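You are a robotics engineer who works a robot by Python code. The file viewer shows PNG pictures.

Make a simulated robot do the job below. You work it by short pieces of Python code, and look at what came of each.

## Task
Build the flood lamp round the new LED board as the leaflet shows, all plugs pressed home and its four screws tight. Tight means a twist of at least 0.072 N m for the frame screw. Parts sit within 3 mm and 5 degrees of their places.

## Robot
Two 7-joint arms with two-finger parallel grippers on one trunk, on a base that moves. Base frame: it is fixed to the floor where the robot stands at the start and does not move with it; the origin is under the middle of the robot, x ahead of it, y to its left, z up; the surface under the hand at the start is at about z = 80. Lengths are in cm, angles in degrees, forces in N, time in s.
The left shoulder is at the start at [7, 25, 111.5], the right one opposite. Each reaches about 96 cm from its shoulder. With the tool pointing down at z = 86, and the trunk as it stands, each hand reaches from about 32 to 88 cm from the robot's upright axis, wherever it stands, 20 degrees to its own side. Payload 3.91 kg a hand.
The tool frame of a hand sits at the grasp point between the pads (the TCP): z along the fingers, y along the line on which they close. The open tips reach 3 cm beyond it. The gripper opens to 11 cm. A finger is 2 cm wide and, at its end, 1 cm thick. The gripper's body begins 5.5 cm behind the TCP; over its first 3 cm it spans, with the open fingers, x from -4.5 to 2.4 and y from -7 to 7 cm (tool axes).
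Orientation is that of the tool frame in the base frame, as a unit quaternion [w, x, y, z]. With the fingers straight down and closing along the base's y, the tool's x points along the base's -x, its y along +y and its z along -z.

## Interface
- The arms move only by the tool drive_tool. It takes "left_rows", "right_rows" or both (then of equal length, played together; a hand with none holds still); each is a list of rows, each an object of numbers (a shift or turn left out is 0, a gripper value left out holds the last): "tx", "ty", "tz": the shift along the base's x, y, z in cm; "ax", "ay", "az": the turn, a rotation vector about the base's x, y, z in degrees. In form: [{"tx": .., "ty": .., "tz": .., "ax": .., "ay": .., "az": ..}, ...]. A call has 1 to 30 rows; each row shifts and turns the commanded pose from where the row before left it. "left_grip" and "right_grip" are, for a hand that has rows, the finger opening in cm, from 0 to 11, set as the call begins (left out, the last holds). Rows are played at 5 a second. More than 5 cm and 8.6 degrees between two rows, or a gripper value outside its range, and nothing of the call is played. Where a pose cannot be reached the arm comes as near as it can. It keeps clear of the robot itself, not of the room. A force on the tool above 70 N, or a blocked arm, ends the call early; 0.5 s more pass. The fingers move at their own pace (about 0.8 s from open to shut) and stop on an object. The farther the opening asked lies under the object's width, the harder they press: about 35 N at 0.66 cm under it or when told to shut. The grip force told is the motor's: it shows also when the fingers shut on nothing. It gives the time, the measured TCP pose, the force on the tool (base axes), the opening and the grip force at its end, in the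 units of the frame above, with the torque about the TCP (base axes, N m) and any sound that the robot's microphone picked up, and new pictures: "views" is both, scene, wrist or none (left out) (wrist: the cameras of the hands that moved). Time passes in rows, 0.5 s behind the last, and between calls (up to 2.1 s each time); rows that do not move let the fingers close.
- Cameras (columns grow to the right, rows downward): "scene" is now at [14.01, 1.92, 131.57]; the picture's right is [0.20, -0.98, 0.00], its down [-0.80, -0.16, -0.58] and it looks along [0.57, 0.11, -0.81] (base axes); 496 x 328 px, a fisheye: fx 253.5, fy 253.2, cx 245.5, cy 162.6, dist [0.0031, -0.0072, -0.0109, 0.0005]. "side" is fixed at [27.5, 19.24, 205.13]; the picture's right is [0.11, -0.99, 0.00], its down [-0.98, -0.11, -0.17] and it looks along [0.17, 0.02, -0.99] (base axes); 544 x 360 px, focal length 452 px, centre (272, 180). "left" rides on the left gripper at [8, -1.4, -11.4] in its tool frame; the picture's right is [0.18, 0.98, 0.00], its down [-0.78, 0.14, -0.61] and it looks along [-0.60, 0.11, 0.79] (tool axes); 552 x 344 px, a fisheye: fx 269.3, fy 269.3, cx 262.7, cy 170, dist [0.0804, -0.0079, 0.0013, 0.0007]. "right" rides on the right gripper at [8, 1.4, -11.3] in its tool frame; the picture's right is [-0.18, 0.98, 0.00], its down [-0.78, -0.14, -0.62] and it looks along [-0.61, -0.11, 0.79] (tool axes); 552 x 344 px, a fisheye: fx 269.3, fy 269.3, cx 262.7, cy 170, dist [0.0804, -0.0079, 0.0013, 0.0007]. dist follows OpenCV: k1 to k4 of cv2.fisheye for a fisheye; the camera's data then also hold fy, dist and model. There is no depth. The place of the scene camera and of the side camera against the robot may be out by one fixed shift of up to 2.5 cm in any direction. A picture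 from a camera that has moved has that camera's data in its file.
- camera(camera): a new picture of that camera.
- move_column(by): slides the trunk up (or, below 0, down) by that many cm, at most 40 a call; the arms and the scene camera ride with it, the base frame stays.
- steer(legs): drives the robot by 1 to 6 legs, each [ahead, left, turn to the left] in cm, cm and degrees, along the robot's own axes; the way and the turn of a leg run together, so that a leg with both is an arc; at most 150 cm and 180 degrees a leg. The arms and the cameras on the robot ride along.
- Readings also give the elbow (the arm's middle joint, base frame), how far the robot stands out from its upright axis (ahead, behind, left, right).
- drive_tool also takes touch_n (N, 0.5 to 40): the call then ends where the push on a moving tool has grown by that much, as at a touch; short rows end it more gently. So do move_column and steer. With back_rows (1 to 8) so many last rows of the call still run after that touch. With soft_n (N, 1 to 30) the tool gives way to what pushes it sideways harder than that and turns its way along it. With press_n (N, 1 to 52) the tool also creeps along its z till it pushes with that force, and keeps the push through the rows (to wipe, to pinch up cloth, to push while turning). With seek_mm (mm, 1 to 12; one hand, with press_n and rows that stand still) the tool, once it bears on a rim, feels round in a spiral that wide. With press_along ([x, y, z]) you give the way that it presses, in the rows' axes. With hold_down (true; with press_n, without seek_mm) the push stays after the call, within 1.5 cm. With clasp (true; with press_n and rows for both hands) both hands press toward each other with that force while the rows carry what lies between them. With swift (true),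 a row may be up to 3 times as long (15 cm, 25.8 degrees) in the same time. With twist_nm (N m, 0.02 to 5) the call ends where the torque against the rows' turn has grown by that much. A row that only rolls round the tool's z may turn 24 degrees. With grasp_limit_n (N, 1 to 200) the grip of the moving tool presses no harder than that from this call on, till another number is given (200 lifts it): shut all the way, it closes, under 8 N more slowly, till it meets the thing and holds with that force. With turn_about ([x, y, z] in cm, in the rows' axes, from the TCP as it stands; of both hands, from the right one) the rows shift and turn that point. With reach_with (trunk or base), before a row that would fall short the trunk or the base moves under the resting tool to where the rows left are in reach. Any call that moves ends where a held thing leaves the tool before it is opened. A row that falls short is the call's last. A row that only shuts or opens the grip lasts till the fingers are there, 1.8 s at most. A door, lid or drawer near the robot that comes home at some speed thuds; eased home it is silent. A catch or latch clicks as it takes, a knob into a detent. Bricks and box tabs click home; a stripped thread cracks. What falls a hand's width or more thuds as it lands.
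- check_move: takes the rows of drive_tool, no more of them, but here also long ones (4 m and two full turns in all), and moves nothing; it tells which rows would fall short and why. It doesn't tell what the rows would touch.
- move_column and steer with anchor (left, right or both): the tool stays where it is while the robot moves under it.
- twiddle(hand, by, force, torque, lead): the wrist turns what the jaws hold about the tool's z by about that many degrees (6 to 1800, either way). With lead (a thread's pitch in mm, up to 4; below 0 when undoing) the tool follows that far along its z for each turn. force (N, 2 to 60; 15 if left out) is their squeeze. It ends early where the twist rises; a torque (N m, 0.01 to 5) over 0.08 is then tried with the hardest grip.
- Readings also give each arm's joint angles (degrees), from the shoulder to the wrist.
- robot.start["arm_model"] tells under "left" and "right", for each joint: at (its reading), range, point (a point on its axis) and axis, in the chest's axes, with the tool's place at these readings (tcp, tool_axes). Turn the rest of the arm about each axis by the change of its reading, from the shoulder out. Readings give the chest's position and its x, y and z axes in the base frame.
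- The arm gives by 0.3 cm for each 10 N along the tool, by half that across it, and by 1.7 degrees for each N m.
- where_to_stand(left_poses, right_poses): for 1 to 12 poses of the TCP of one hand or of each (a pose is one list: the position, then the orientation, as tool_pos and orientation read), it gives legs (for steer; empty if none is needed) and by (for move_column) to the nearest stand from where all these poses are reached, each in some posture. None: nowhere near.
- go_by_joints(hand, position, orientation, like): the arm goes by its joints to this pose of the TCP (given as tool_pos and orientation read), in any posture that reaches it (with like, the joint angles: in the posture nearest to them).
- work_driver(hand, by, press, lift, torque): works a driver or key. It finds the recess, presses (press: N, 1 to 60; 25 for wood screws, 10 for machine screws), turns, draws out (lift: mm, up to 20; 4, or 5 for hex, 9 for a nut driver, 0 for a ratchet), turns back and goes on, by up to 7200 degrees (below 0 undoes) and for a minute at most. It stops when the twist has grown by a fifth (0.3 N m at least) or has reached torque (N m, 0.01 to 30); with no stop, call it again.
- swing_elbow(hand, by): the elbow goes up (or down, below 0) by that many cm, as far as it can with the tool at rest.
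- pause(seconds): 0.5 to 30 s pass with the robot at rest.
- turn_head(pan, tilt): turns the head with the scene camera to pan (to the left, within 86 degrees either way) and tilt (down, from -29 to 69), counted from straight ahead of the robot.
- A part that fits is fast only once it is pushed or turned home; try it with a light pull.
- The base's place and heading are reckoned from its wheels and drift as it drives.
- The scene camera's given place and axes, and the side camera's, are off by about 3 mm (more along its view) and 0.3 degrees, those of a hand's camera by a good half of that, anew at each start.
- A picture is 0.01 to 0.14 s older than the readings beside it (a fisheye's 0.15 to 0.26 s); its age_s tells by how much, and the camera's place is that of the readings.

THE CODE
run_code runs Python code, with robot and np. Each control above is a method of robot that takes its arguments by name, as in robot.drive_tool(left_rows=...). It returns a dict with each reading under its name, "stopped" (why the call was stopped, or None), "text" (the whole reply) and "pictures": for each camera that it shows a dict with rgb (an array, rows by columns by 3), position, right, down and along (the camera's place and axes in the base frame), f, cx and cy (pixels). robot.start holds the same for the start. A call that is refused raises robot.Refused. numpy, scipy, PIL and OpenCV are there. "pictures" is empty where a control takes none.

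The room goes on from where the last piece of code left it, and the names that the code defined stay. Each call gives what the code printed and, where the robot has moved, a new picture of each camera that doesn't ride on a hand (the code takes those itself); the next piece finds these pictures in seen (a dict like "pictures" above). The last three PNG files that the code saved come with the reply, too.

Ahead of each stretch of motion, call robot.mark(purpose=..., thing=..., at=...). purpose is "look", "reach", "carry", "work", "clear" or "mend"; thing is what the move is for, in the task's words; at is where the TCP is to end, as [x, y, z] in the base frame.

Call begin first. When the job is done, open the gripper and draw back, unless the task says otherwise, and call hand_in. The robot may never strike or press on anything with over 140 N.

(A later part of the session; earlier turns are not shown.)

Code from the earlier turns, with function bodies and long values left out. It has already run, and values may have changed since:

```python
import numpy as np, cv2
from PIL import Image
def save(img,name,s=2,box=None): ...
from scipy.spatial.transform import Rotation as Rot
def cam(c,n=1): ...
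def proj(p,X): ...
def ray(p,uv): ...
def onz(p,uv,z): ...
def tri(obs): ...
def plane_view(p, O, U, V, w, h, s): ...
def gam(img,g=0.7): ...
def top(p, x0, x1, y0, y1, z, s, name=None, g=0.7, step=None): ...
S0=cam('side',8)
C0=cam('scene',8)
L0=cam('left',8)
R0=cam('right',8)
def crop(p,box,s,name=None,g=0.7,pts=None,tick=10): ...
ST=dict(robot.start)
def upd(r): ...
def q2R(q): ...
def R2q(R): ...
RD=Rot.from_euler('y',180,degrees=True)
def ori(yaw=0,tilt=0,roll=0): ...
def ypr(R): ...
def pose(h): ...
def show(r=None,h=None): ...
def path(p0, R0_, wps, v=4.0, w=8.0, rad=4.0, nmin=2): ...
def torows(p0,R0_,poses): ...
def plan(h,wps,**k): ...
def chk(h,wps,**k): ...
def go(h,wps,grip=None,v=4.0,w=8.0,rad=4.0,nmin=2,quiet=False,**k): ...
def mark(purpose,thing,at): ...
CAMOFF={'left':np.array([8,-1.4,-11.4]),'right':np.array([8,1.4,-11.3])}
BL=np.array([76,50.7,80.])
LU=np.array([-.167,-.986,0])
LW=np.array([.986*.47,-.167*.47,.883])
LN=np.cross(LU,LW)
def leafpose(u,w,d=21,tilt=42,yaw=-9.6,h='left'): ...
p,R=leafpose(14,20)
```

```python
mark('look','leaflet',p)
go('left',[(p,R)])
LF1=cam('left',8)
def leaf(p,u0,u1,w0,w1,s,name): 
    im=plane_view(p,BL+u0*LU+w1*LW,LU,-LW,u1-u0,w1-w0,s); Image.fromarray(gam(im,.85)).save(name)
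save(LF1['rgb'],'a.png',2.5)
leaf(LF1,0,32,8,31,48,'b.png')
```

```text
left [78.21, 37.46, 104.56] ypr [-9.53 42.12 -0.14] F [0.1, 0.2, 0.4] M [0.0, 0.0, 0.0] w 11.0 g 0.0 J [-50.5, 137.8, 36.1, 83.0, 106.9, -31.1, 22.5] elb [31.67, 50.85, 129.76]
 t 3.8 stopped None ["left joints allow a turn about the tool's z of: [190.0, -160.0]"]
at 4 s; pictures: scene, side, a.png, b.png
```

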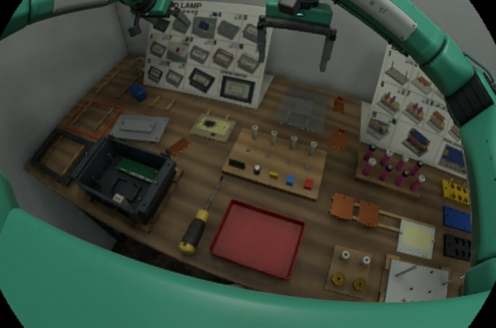

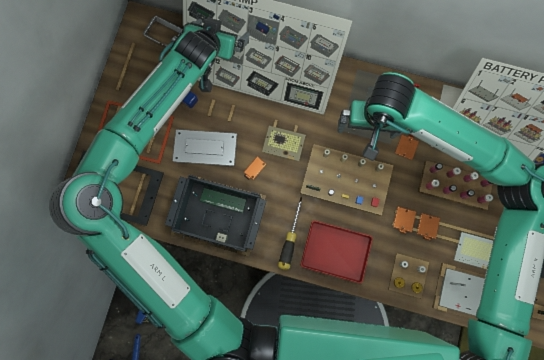

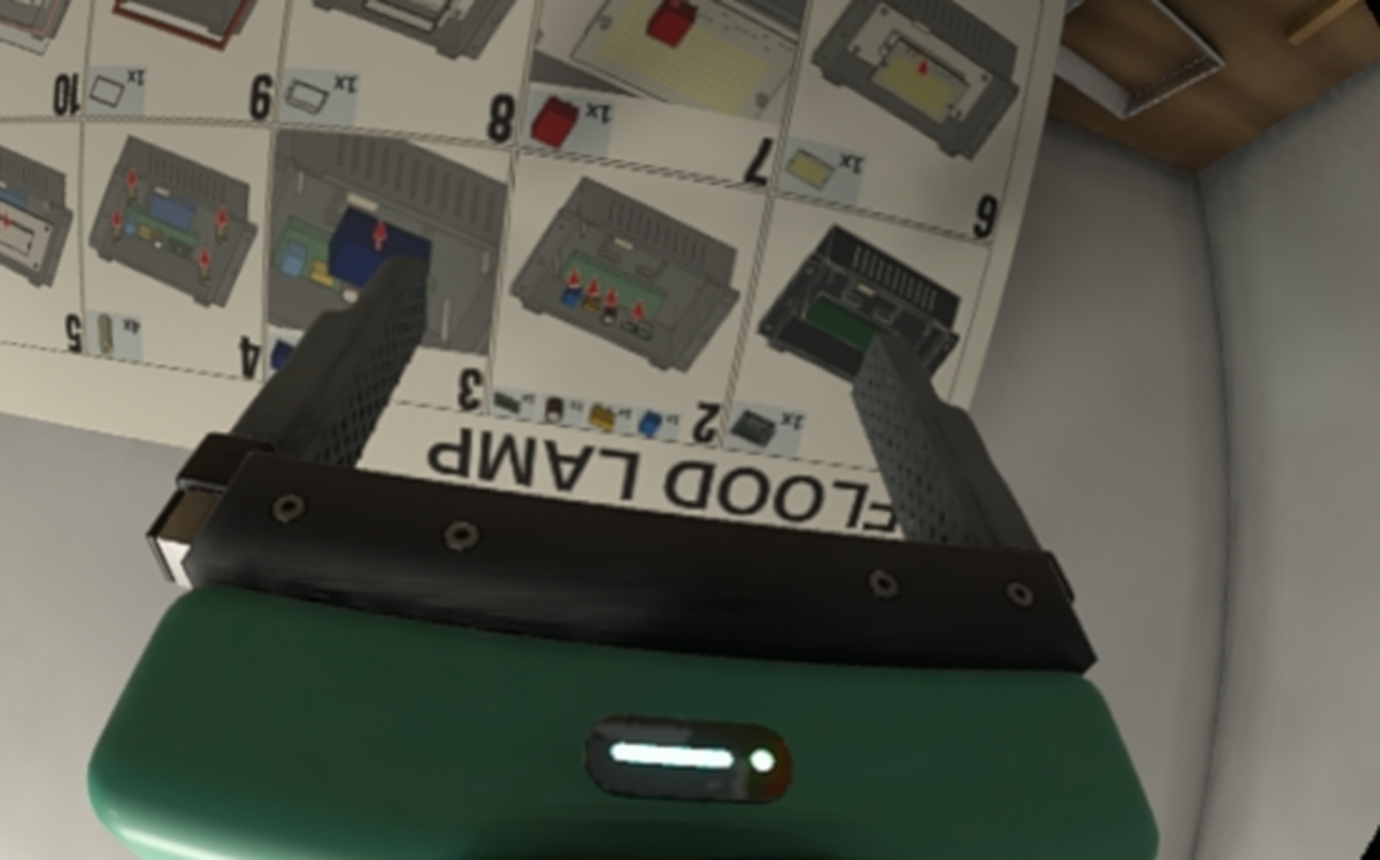

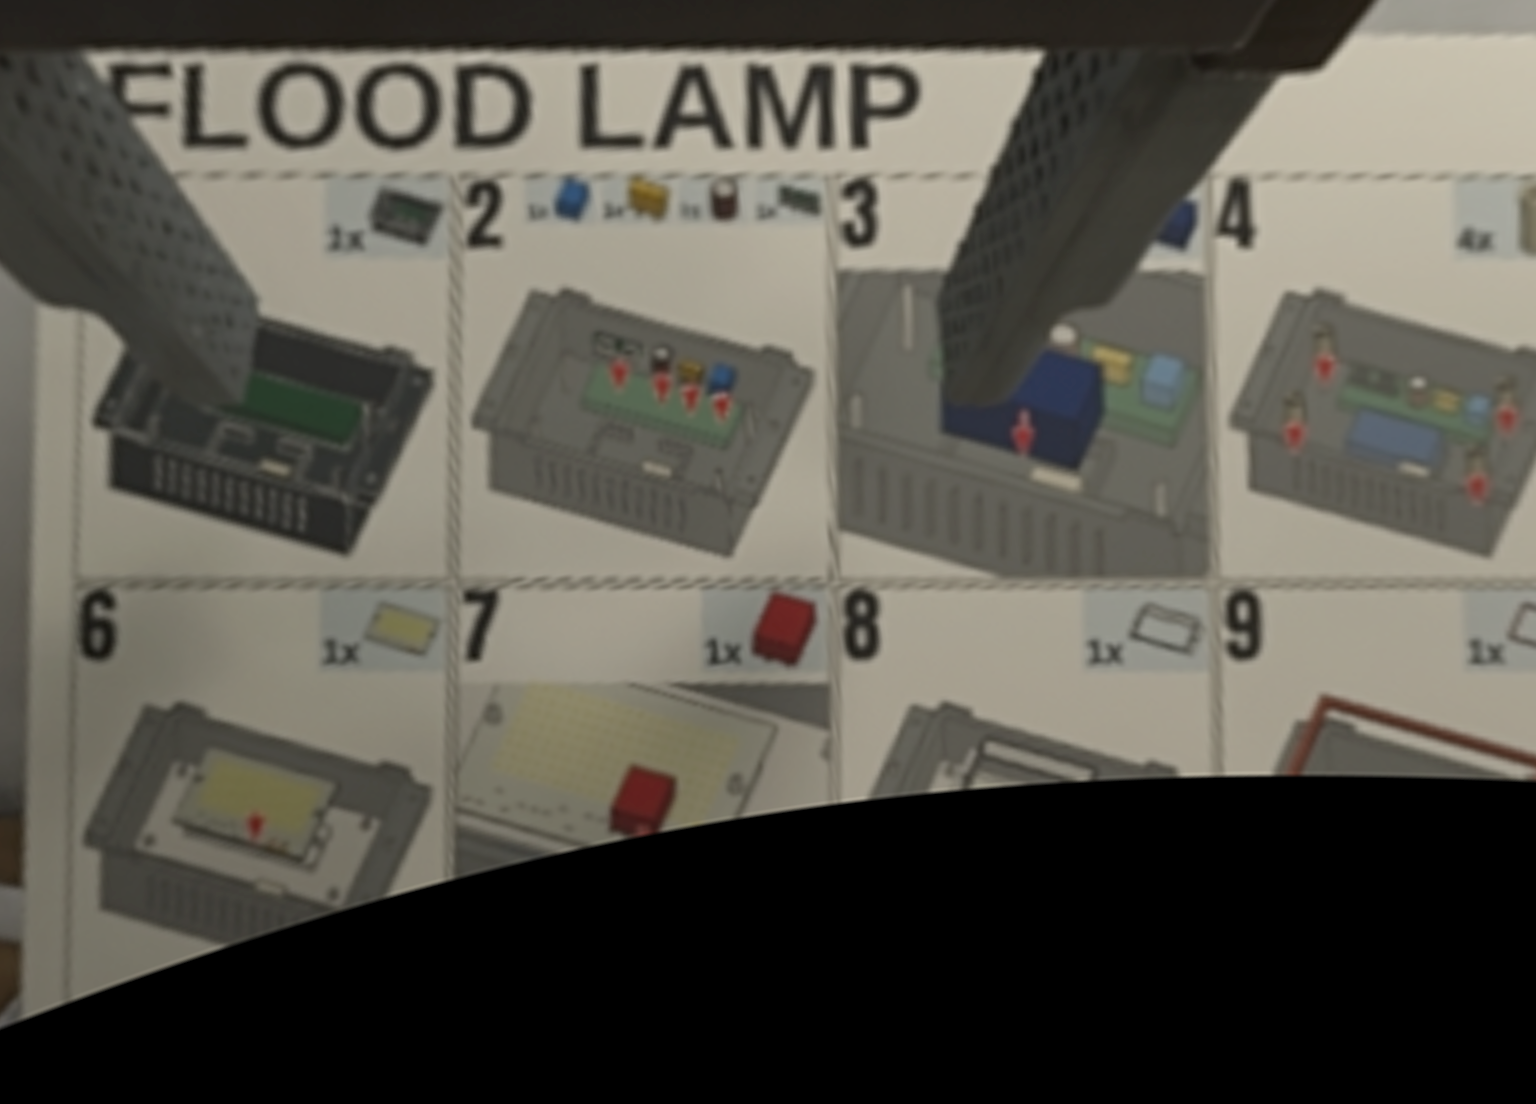

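```python
def sharp(im,s=3,a=1.0):
    b=cv2.GaussianBlur(im,(0,0),s); return cv2.addWeighted(im,1+a,b,-a,0)
im=plane_view(LF1,BL+9*LU+28*LW,LU,-LW,9,9,130); Image.fromarray(sharp(gam(im,.8),8)).save('a.png')
S1=cam('side',8); C1=cam('scene',8)
top(S1,22,66,-15,80,80,17,'b.png')
crop(C1,(60,125,190,235),10,'c.png')
```

```text
at 4 s; pictures: a.png, b.png, c.png
```

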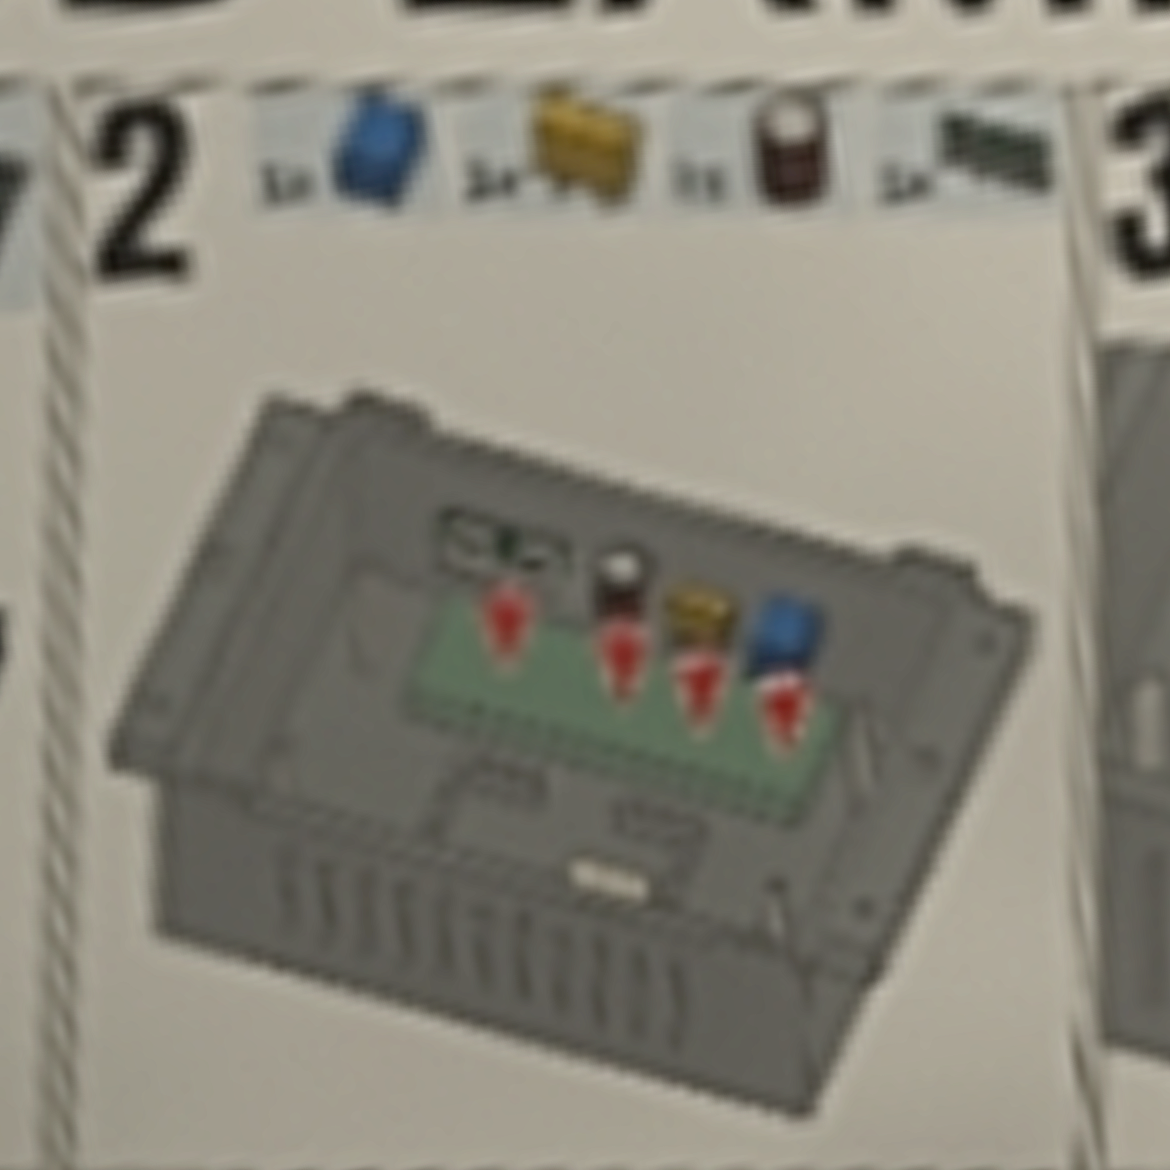

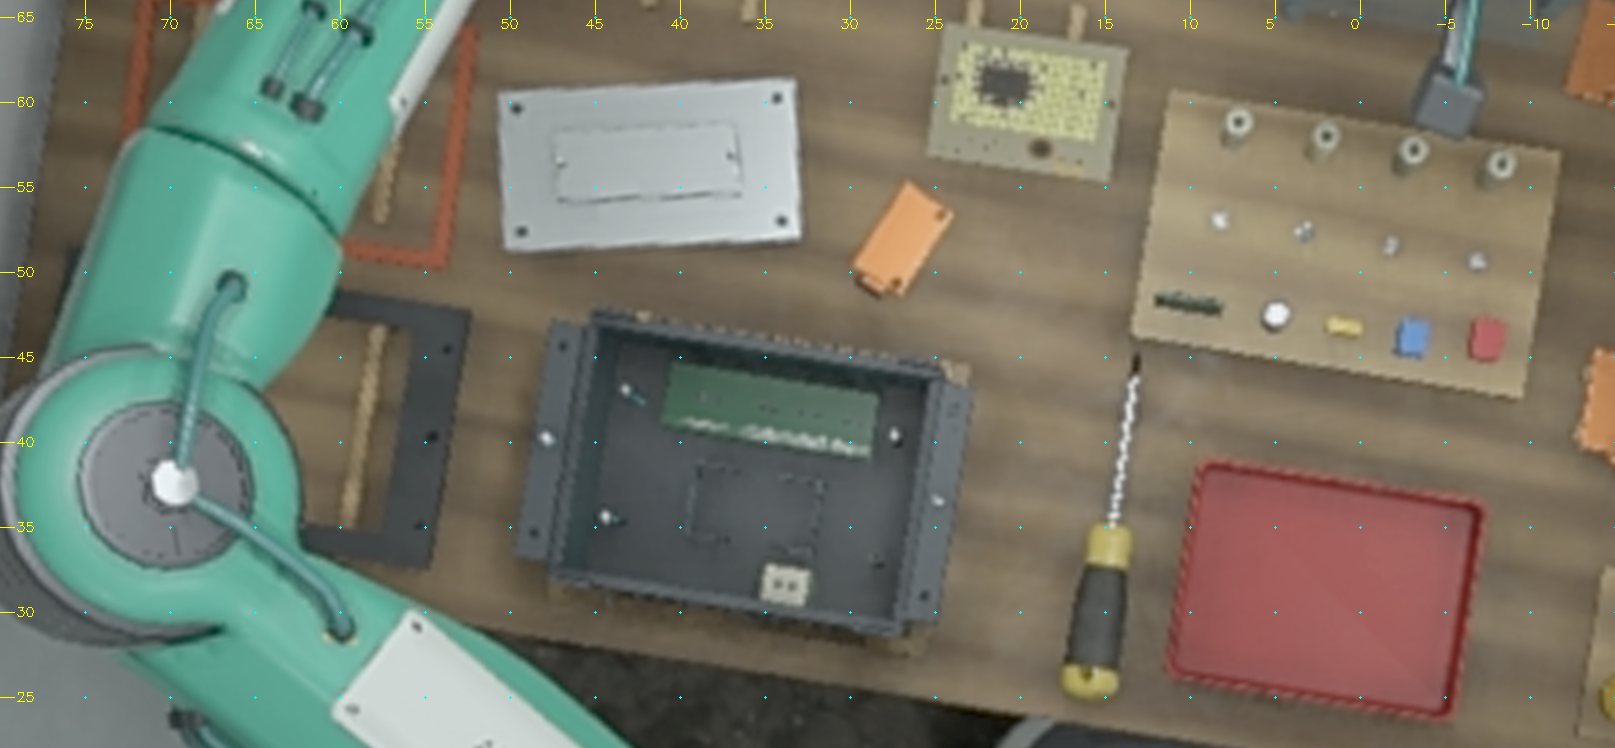

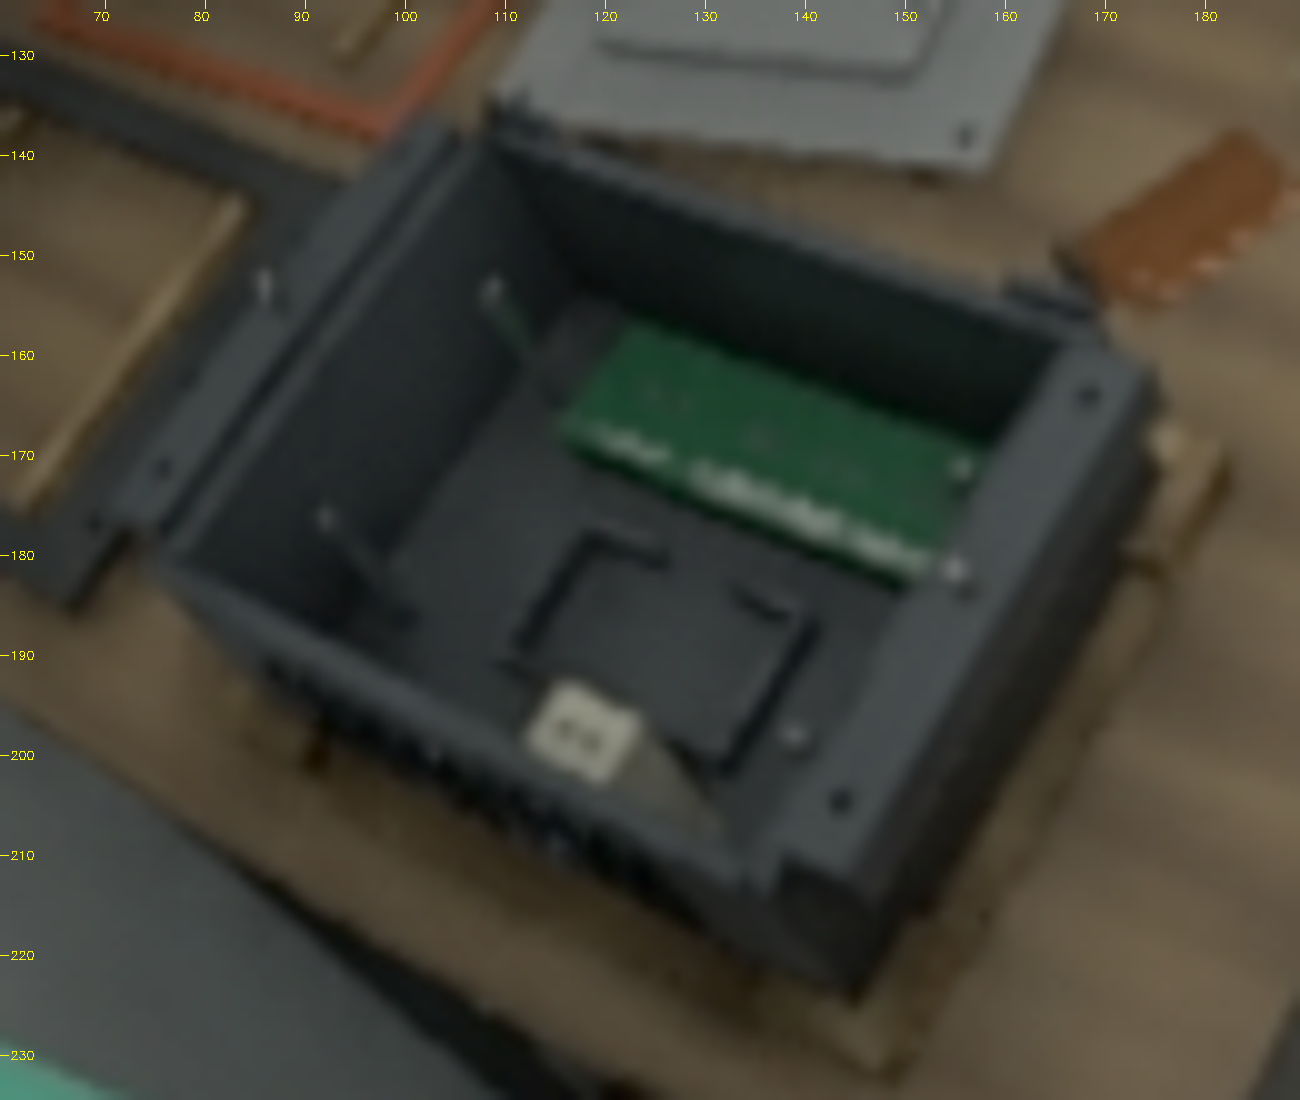

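```python
p,R=leafpose(21,10.5,d=21)
mark('look','leaflet',p)
go('left',[(p,R)])
LF2=cam('left',8)
save(LF2['rgb'][::-1,::-1].copy(),'a.png',2.5)
im=plane_view(LF2,BL+0*LU+22*LW,LU,-LW,24,22,62); Image.fromarray(sharp(gam(im,.8),4)).save('b.png')
im=plane_view(LF2,BL+18*LU+22*LW,LU,-LW,25,22,62); Image.fromarray(sharp(gam(im,.8),4)).save('c.png')
```

```text
tcp [72.7 31.4 96. ] tip clearance [np.float64(4.4), np.float64(4.4)]
left [72.48, 31.27, 96.05] ypr [-9.92 41.88  0.23] F [0.7, -0.8, 0.1] M [0.0, 0.0, 0.01] w 11.0 g 0.1 J [-52.4, 138.9, 32.2, 98.8, 73.8, -25.9, 59.7] elb [32.51, 50.58, 129.13]
 t 5.4 stopped None ["left joints allow a turn about the tool's z of: [240.0, -120.0]"]
at 5 s; pictures: scene, side, a.png, b.png, c.png
```

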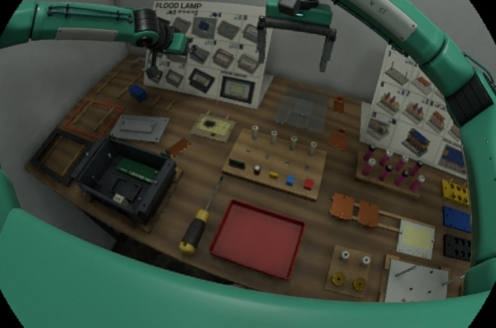

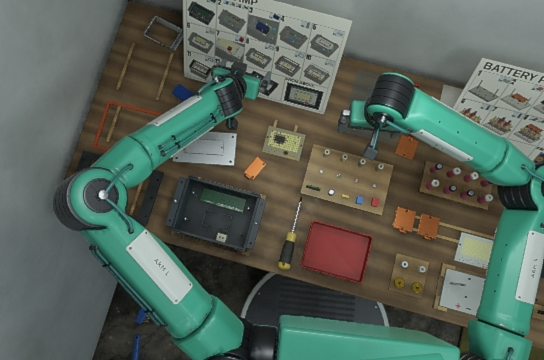

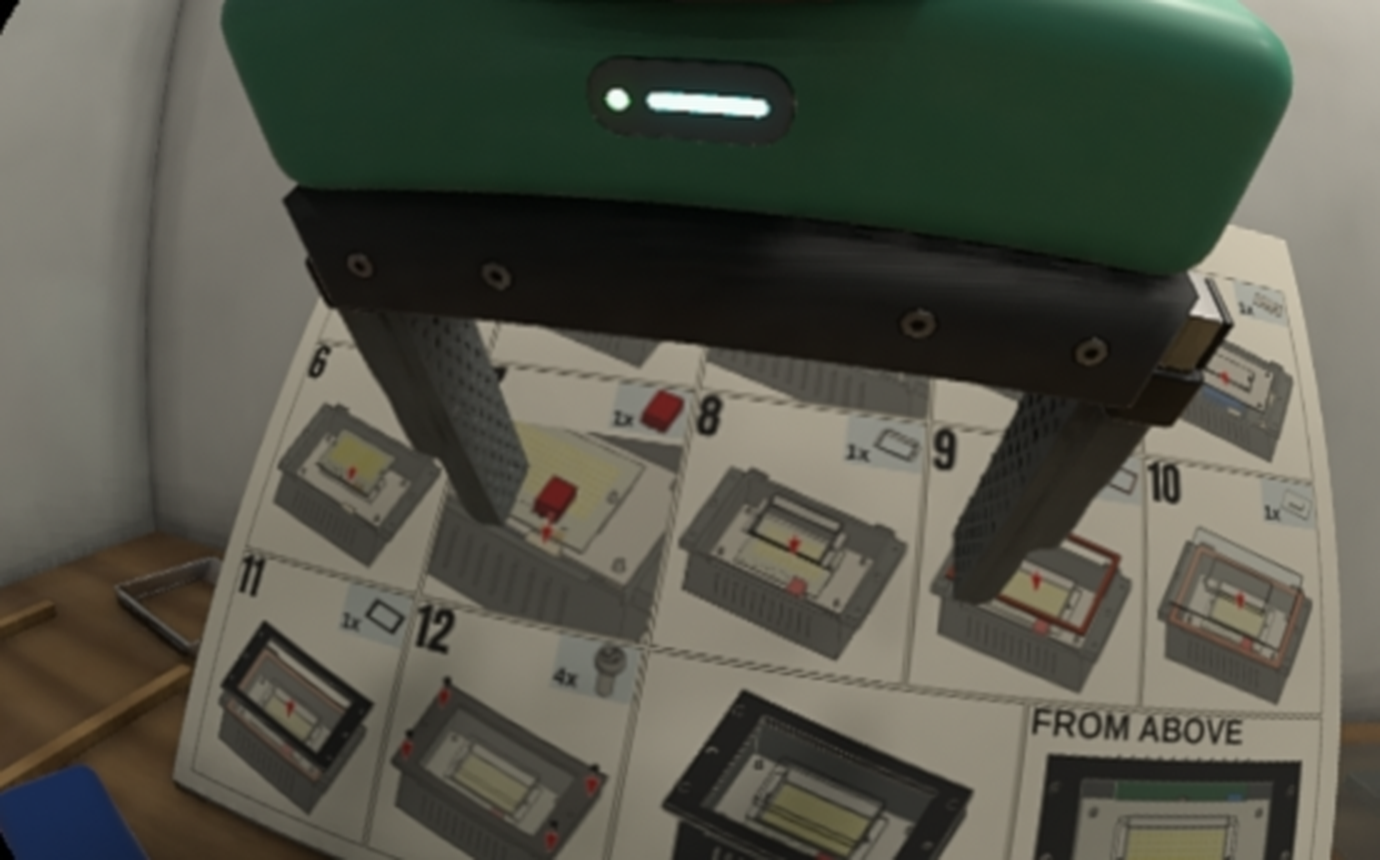

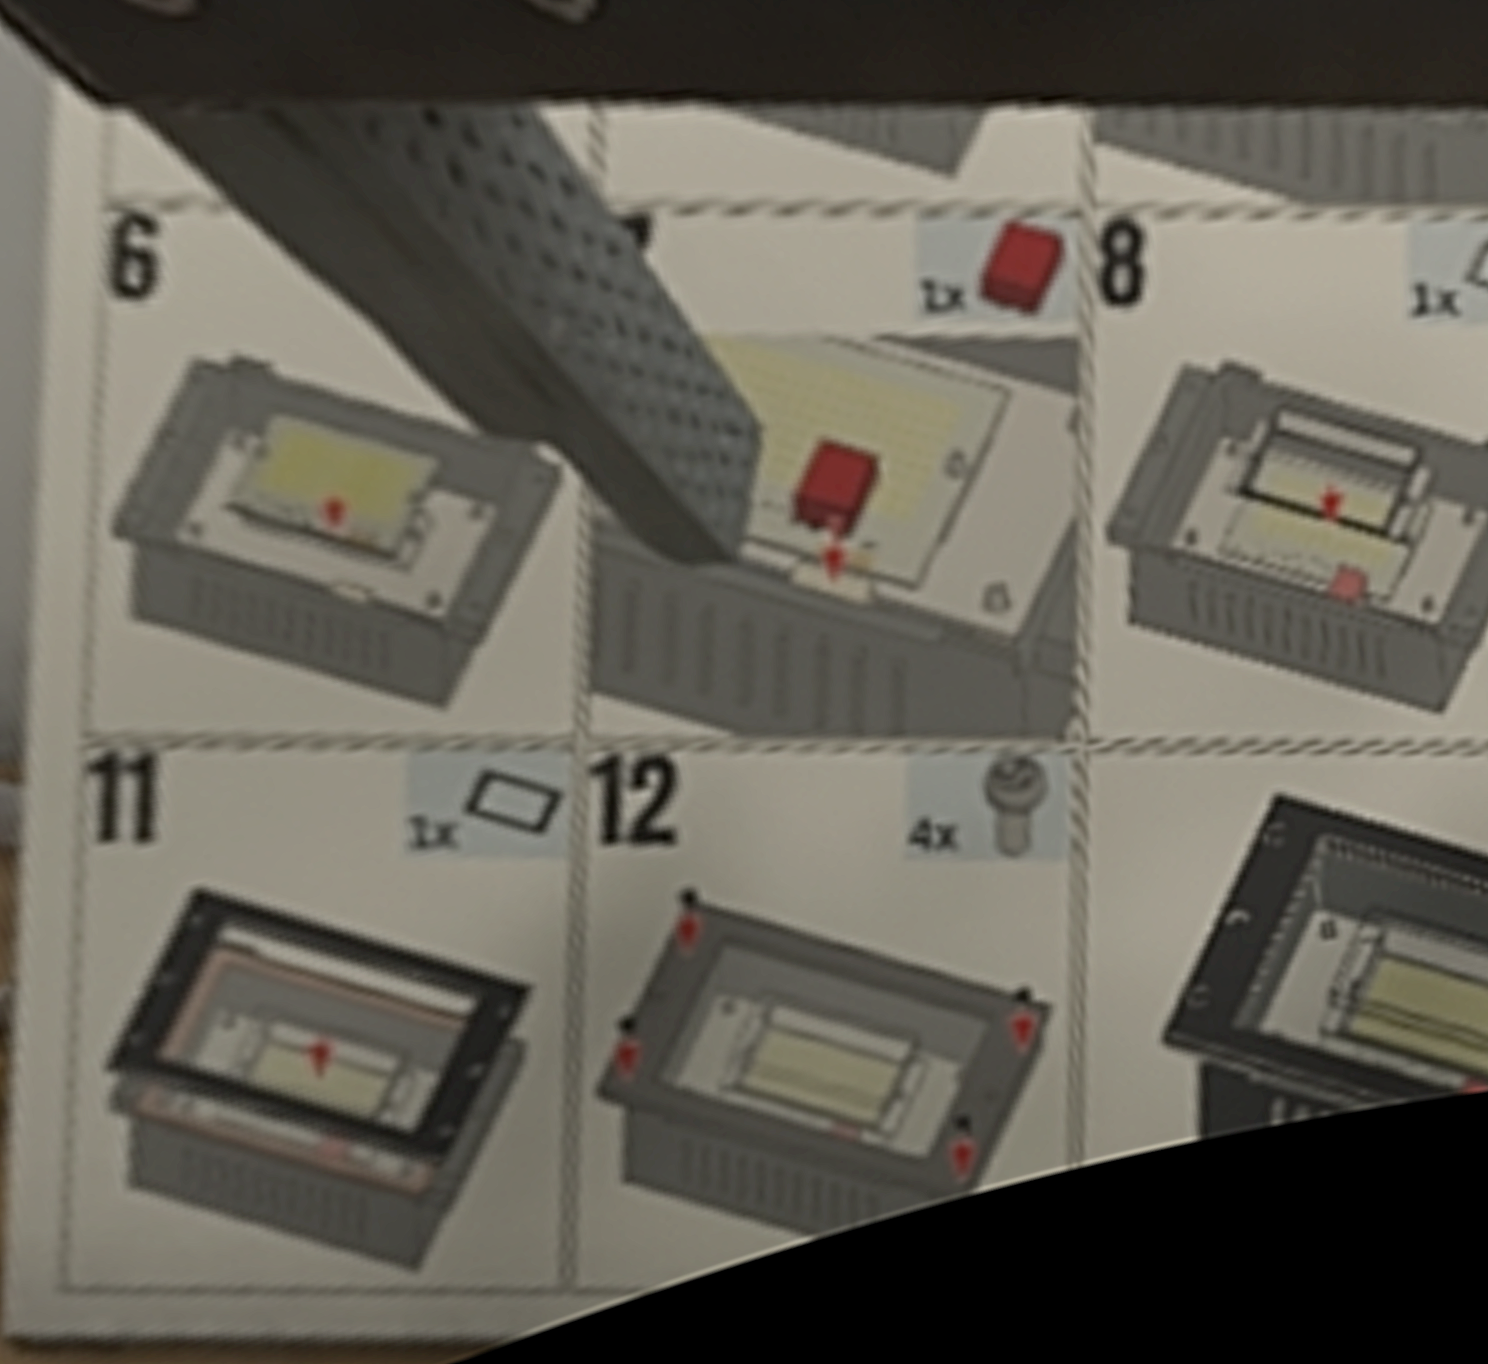

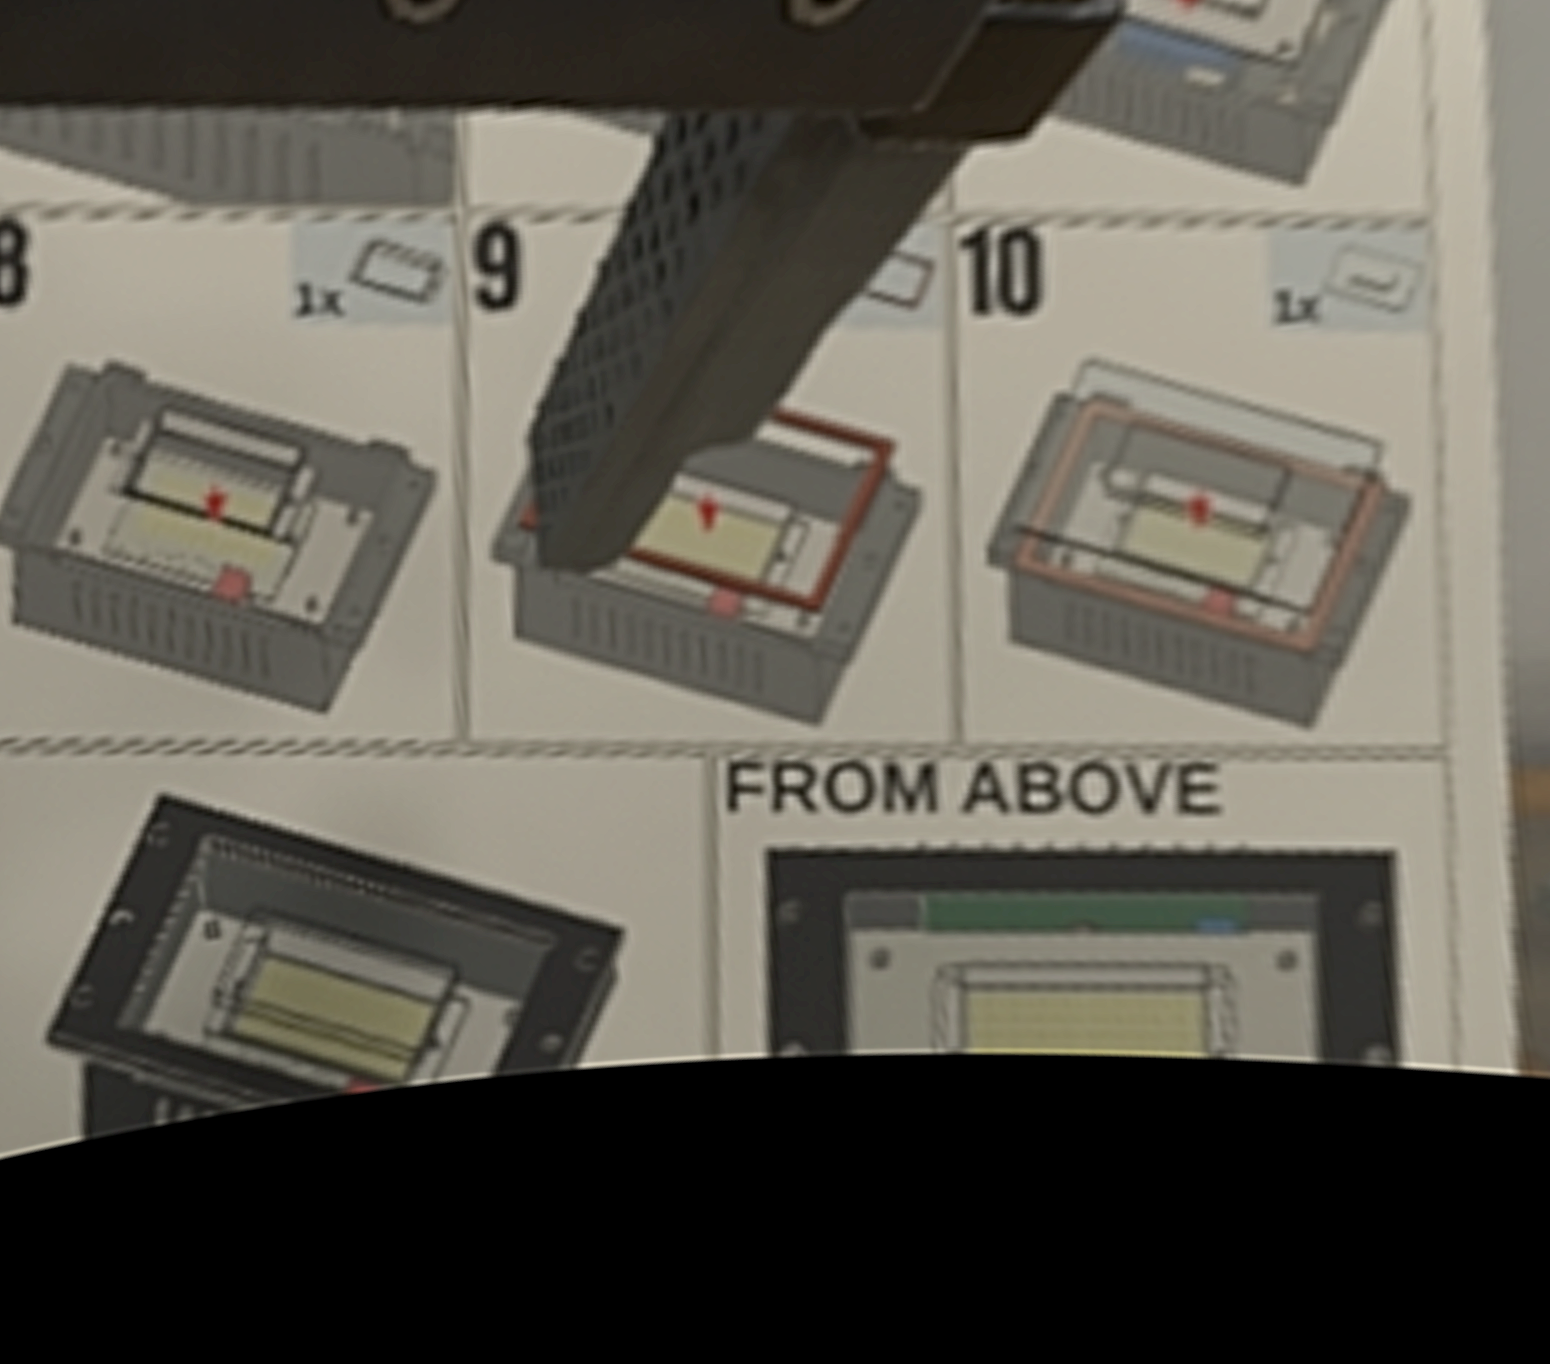

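```python
def go2(lw,rw,lg=None,rg=None,v=4.0,w=8.0,**k):
    out={}
    n=max(len(plan('left',lw,v=v,w=w)),len(plan('right',rw,v=v,w=w)))
    a={'left_rows':plan('left',lw,v=v,w=w,nmin=n),'right_rows':plan('right',rw,v=v,w=w,nmin=n)}
    assert len(a['left_rows'])==len(a['right_rows'])
    if k.pop('check',False):
        print(n,robot.check_move(**a)['text']); return
    for i in range(0,n,30):
        b={x:a[x][i:i+30] for x in a}
        if i==0:
            if lg is not None: b['left_grip']=lg
            if rg is not None: b['right_grip']=rg
        r=upd(robot.drive_tool(**b,**k))
        if r['stopped']: break
    show(r); return r
lw=[([61,24,99],ori(-45,22)),([50,9,95],ori(-99,0))]
rw=[([37,-36,103],ori(-9,0))]
go2(lw,rw,check=True)
```

```text
14 left hand would fall short: row 13, 14 (row 13: joint 1, 2 at its end (1 is at the shoulder); short by 1.6 cm and 5.0 degrees; another posture of the arm reaches the last pose; with reach_with the robot looks for a place from which the rows are in reach)
at 5 s; pictures: scene, side
```

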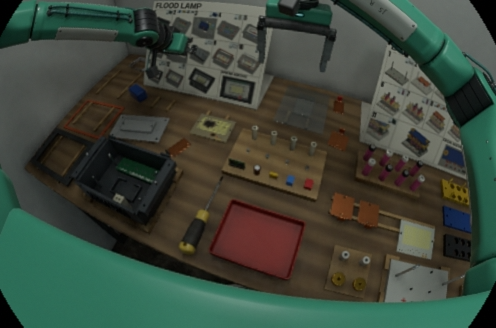

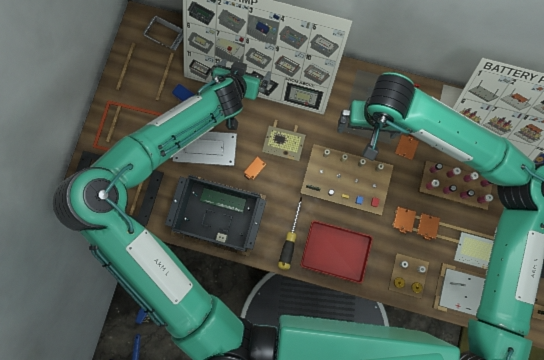

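```python
from scipy.optimize import least_squares
AM=robot.start['arm_model']
def fk(h,q,chest=None):
    m=AM[h]; R=Rot.identity(); t=np.zeros(3); pts=[]
    for i in range(7):
        p=np.array(m['point'][i]); a=np.array(m['axis'][i]); a=a/np.linalg.norm(a)
        pts.append(R.apply(p)+t)
        Ri=Rot.from_rotvec(a*np.radians(q[i]-m['at'][i]))
        t=R.apply(p-Ri.apply(p))+t; R=R*Ri
    tcp=R.apply(m['tcp'])+t; Rt=R*Rot.from_matrix(np.array(m['tool_axes']).T)
    cp=np.array(ST['chest position']) if chest is None else chest; CR=Rot.from_matrix(np.array(ST['chest axes']).T)
    return CR.apply(tcp)+cp, CR*Rt, CR.apply(np.array(pts))+cp
for h in('left','right'):
    p,R,pts=fk(h,ST[h+'_joint angles']); print(p.round(2),ypr(R),pts[3].round(1),ST[h+'_tool_pos'],ST[h+'_elbow'])
def ik(h,p,R,q0,wq=0.002,chest=None,margin=3):
    rg=np.array(AM[h]['range']); q0=np.clip(np.array(q0,float),rg[:,0]+margin+.01,rg[:,1]-margin-.01)
    def f(q):
        a,b,_=fk(h,q,chest); return np.r_[a-p,np.degrees((b*R.inv()).as_rotvec())*.5,(q-q0)*wq]
    s=least_squares(f,q0,bounds=(rg[:,0]+margin,rg[:,1]-margin)); return s.x,np.linalg.norm(s.fun[:6])
qn=[110,25,-75,90,-90,105,0]
for nm,p,R in [('tray',[45,-4,85],ori(-99)),('A',[50,9,100],ori(-99)),('board',[41,30,85],ori(-99)),('frame',[42,65,84],ori(-9)),('box',[71,49,84],ori(-30)),('glass',[74,-5,84],ori(-9))]:
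    for q0 in ([110,25,75,90,90,-105,0],[110,25,-75,90,-90,105,0],[110,25,-75,90,90,-105,0],[110,25,75,90,-90,105,0]):
        q,e=ik('left',np.array(p),R,q0); 
        if e<.3: print(nm,q.round(0),round(e,2),fk('left',q)[2][3].round(0))
print(onz(S0,np.array([[128,245],[101,335]]),0), onz(S1,np.array([[54,210],[129,2]]),80))
```

```text
[72.3  31.25 96.34] [-9.93 42.04  0.44] [ 32.7  50.5 129. ] [72.48, 31.27, 96.05] [32.51, 50.58, 129.13]
[ 57.55   0.63 107.37] [0.03 0.   0.02] [ 46.6 -32.3 113.4] [57.97, 0.76, 107.23] [46.23, -32.3, 113.48]
tray [  58.   11.  -69.  109.   62. -112.  -12.] 0.0 [41. 30. 91.]
tray [  60.   11.  -71.  109. -115.  109.  169.] 0.0 [42. 31. 93.]
tray [ 81.  14. -93. 109.  80. -88.  -4.] 0.0 [ 46.  33. 106.]
A [  78.   29.  -65.  112.   88. -112.  -18.] 0.0 [ 43.  43. 105.]
A [100.  33. -90. 112. -80.  92. 161.] 0.0 [ 41.  45. 118.]
A [ 92.  32. -81. 112.  95. -99. -18.] 0.0 [ 42.  45. 113.]
board [  26.   55.  -29.  132.   67. -112.  -45.] 0.0 [19. 57. 91.]
board [  77.   70.  -89.  132. -101.   84.  144.] 0.0 [ 23.  62. 108.]
board [ 83.  70. -96. 132.  79. -82. -36.] 0.0 [ 23.  62. 109.]
frame [  -3.   56.   25.   98.   57. -112.  -16.] 0.0 [ 8. 59. 90.]
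frame [  88.   95. -101.   98.   88.  -77.   -6.] 0.0 [  6.  65. 111.]
frame [132.  29. 140.  98.  25.  32. 102.] 0.0 [ 34.  46. 133.]
box [  52.   30.  -13.   60.   31. -110.  -35.] 0.0 [36. 45. 92.]
box [ 80.  49. -85.  60.  86. -84. -19.] 0.0 [ 34.  54. 107.]
box [107.   4. 144.  60.  40.  58. 110.] 0.0 [ 46.  29. 122.]
glass [  63.  -17.  -24.   40.   14. -104.   20.] 0.0 [42. 12. 96.]
glass [  82.   -5.  -89.   40.  -96.   85. -144.] 0.0 [ 47.  20. 106.]
glass [ 81.  -5. -86.  40.  81. -86.  36.] 0.0 [ 46.  20. 106.]
[[ 26.03387654  84.12060116   0.        ]
 [-13.51333183  89.4030065    0.        ]] [[33.82866372 80.80768323 80.        ]
 [98.206504   70.44657368 80.        ]]
at 5 s; pictures: none, as the robot has not moved
```

```python
qa=np.array(ST['left_joint angles'])
q1,e=ik('left',np.array([58,28,106]),ori(-40,15),qa); print(q1.round(),e)
for tgt in ([50,9,100],[50,14,104]):
  q2,e=ik('left',np.array(tgt),ori(-99),[100,30,-88,112,95,-95,-18]); print(q2.round(),e)
  for qs in (qa,q1):
    print('--')
    for t in np.linspace(0,1,9):
        p,R,pts=fk('left',qs+(q2-qs)*t); print(p.round(0),ypr(R).round(0),'elb',pts[3].round(0),'wr',pts[5].round(0))
```

```text
[-44. 129.  49. 107. 114. -66.   4.] 0.0011189325121011113
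[ 98.  33. -87. 112.  98. -94. -19.] 4.212469476497228e-05
--
[72. 31. 96.] [-10.  42.   0.] elb [ 33.  51. 129.] wr [ 60.  33. 110.]
[ 67.  50. 102.] [-2. 42.  9.] elb [ 22.  57. 130.] wr [ 55.  47. 116.]
[ 59.  60. 101.] [ 9. 38.  7.] elb [ 13.  62. 126.] wr [ 48.  56. 116.]
[54. 61. 95.] [13. 31. -2.] elb [  9.  65. 118.] wr [ 45.  59. 111.]
[54. 53. 89.] [  6.  24. -11.] elb [ 10.  65. 109.] wr [ 46.  56. 106.]
[56. 40. 88.] [-13.  22. -17.] elb [ 17.  63. 103.] wr [ 50.  47. 105.]
[56. 26. 91.] [-40.  23. -16.] elb [ 27.  59. 102.] wr [ 54.  35. 108.]
[54. 15. 96.] [-72.  17.  -7.] elb [ 36.  52. 107.] wr [ 54.  21. 114.]
[ 50.   9. 100.] [-99.  -0.   0.] elb [ 42.  45. 116.] wr [ 50.   9. 119.]
--
[ 58.  28. 106.] [-40.  15.   0.] elb [ 26.  55. 130.] wr [ 54.  31. 124.]
[ 55.  41. 108.] [-29.  16.   1.] elb [ 17.  60. 128.] wr [ 50.  43. 126.]
[ 51.  48. 105.] [-22.  18.  -4.] elb [ 11.  64. 122.] wr [ 46.  52. 123.]
[ 49.  49. 100.] [-20.  20. -12.] elb [  9.  65. 114.] wr [ 44.  55. 118.]
[50. 43. 96.] [-26.  22. -20.] elb [ 12.  64. 106.] wr [ 46.  52. 113.]
[52. 34. 95.] [-40.  25. -22.] elb [ 19.  62. 102.] wr [ 51.  44. 111.]
[52. 23. 96.] [-60.  25. -17.] elb [ 28.  58. 102.] wr [ 54.  33. 112.]
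[51. 14. 98.] [-82.  17.  -8.] elb [ 37.  52. 107.] wr [ 53.  20. 116.]
[ 50.   9. 100.] [-99.  -0.   0.] elb [ 42.  45. 116.] wr [ 50.   9. 119.]
[101.  39. -85. 114. 102. -98. -24.] 0.00012246958452093355
--
[72. 31. 96.] [-10.  42.   0.] elb [ 33.  51. 129.] wr [ 60.  33. 110.]
[ 67.  49. 103.] [-3. 42. 10.] elb [ 22.  57. 131.] wr [ 55.  46. 117.]
[ 60.  59. 103.] [ 6. 38.  9.] elb [ 13.  61. 127.] wr [ 48.  55. 117.]
[54. 61. 98.] [10. 31.  1.] elb [  9.  64. 119.] wr [ 45.  59. 114.]
[54. 54. 93.] [ 3. 25. -8.] elb [  9.  65. 111.] wr [ 45.  56. 110.]
[55. 43. 92.] [-15.  23. -14.] elb [ 15.  64. 105.] wr [ 49.  49. 108.]
[56. 30. 95.] [-42.  23. -13.] elb [ 24.  60. 104.] wr [ 53.  38. 112.]
[54. 20. 99.] [-72.  17.  -5.] elb [ 33.  55. 108.] wr [ 53.  26. 117.]
[ 50.  14. 104.] [-99.  -0.   0.] elb [ 39.  49. 118.] wr [ 50.  14. 123.]
--
[ 58.  28. 106.] [-40.  15.   0.] elb [ 26.  55. 130.] wr [ 54.  31. 124.]
[ 55.  40. 108.] [-31.  16.   2.] elb [ 17.  60. 129.] wr [ 50.  43. 126.]
[ 51.  48. 107.] [-24.  18.  -3.] elb [ 11.  63. 123.] wr [ 46.  51. 125.]
[ 48.  49. 103.] [-23.  20. -10.] elb [  9.  65. 116.] wr [ 44.  55. 120.]
[49. 45. 99.] [-29.  23. -17.] elb [ 11.  65. 108.] wr [ 45.  53. 116.]
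[51. 37. 98.] [-43.  25. -19.] elb [ 18.  63. 104.] wr [ 49.  46. 114.]
[52. 27. 99.] [-62.  24. -14.] elb [ 26.  60. 104.] wr [ 52.  36. 116.]
[ 51.  19. 101.] [-83.  16.  -6.] elb [ 34.  55. 109.] wr [ 53.  25. 120.]
[ 50.  14. 104.] [-99.  -0.   0.] elb [ 39.  49. 118.] wr [ 50.  14. 123.]
at 5 s; pictures: none, as the robot has not moved
```

```python
lw=[([60,35,101],ori(-35,25)),([41,40,101],ori(-99,0))]
go2(lw,rw,check=True)
q=qa.copy()
p0,R0_=pose('left')
for p,R in path(p0,R0_,lw):
    q,e=ik('left',p,R,q); 
print(q.round(),e)
q2,e=ik('left',np.array([50,10,100]),ori(-99),[100,30,-88,112,95,-95,-18]); 
for t in np.linspace(0,1,9):
    p,R,pts=fk('left',q+(q2-q)*t); print(p.round(0),ypr(R).round(0),'elb',pts[3].round(0),'wr',pts[5].round(0))
```

```text
14 every row is in reach
[-26. 102.  35. 127. 104. -90. -56.] 4.2789406916350956e-05
[ 41.  40. 101.] [-99.  -0.  -0.] elb [ 13.  64. 119.] wr [ 41.  40. 120.]
[41. 42. 99.] [-88.   7.   1.] elb [ 10.  65. 114.] wr [ 40.  45. 118.]
[41. 42. 97.] [-82.  15.  -1.] elb [  9.  65. 108.] wr [ 41.  46. 115.]
[43. 38. 95.] [-79.  22.  -4.] elb [ 12.  64. 103.] wr [ 43.  45. 113.]
[46. 32. 94.] [-80.  26.  -6.] elb [ 18.  62. 100.] wr [ 46.  41. 111.]
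[48. 25. 95.] [-85.  26.  -7.] elb [25. 59. 99.] wr [ 49.  34. 112.]
[49. 19. 97.] [-91.  22.  -6.] elb [ 32.  55. 102.] wr [ 51.  26. 114.]
[49. 13. 98.] [-96.  13.  -4.] elb [ 38.  51. 108.] wr [ 51.  17. 117.]
[ 50.  10. 100.] [-99.  -0.   0.] elb [ 41.  46. 116.] wr [ 50.  10. 119.]
at 5 s; pictures: scene, side
```

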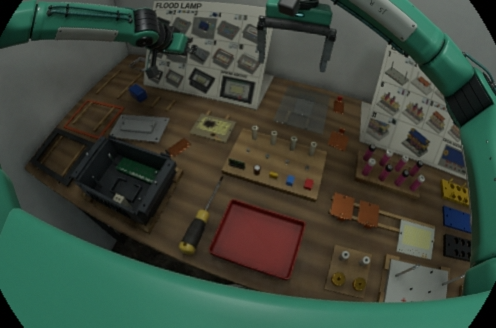

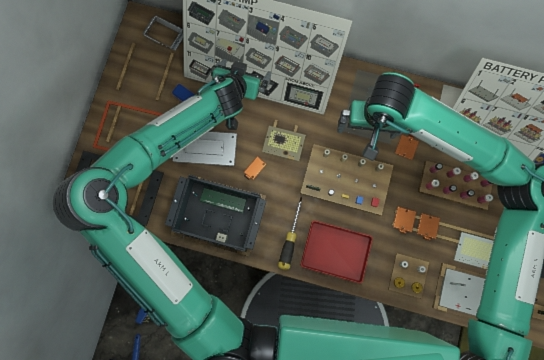

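```python
lw=[([60,35,102],ori(-35,25)),([40,41,103],ori(-99,0))]
mark('look','housing and its driver board',[40,41,103])
go2(lw,rw)
H1=cam('left',8); RL1=cam('right',8)
save(gam(H1['rgb']),'a.png',2.5)
top(H1,26,50,18,52,81.5,45,'b.png')
save(gam(RL1['rgb']),'c.png',2.5)
```

```text
left [40.12, 41.17, 102.88] ypr [-9.876e+01 -7.000e-02 -9.000e-02] F [-0.4, -0.2, -0.5] M [-0.01, 0.02, 0.01] w 11.0 g 0.0 J [-17.3, 100.4, 30.3, 126.9, 105.5, -94.0, -57.1] elb [11.12, 64.13, 119.17]
right [36.63, -36.14, 102.94] ypr [-8.72  0.01 -0.11] F [-0.3, -0.5, 1.4] M [-0.02, 0.01, 0.01] w 11.0 g 0.1 J [96.0, 82.1, -75.8, 135.1, -74.9, 103.5, -116.4] elb [14.38, -64.37, 112.74]
 t 9.3 stopped None ["left joints allow a turn about the tool's z of: [110.0, -250.0]", "right joints allow a turn about the tool's z of: [290.0, -50.0]"]
at 9 s; pictures: scene, side, a.png, b.png, c.png
```

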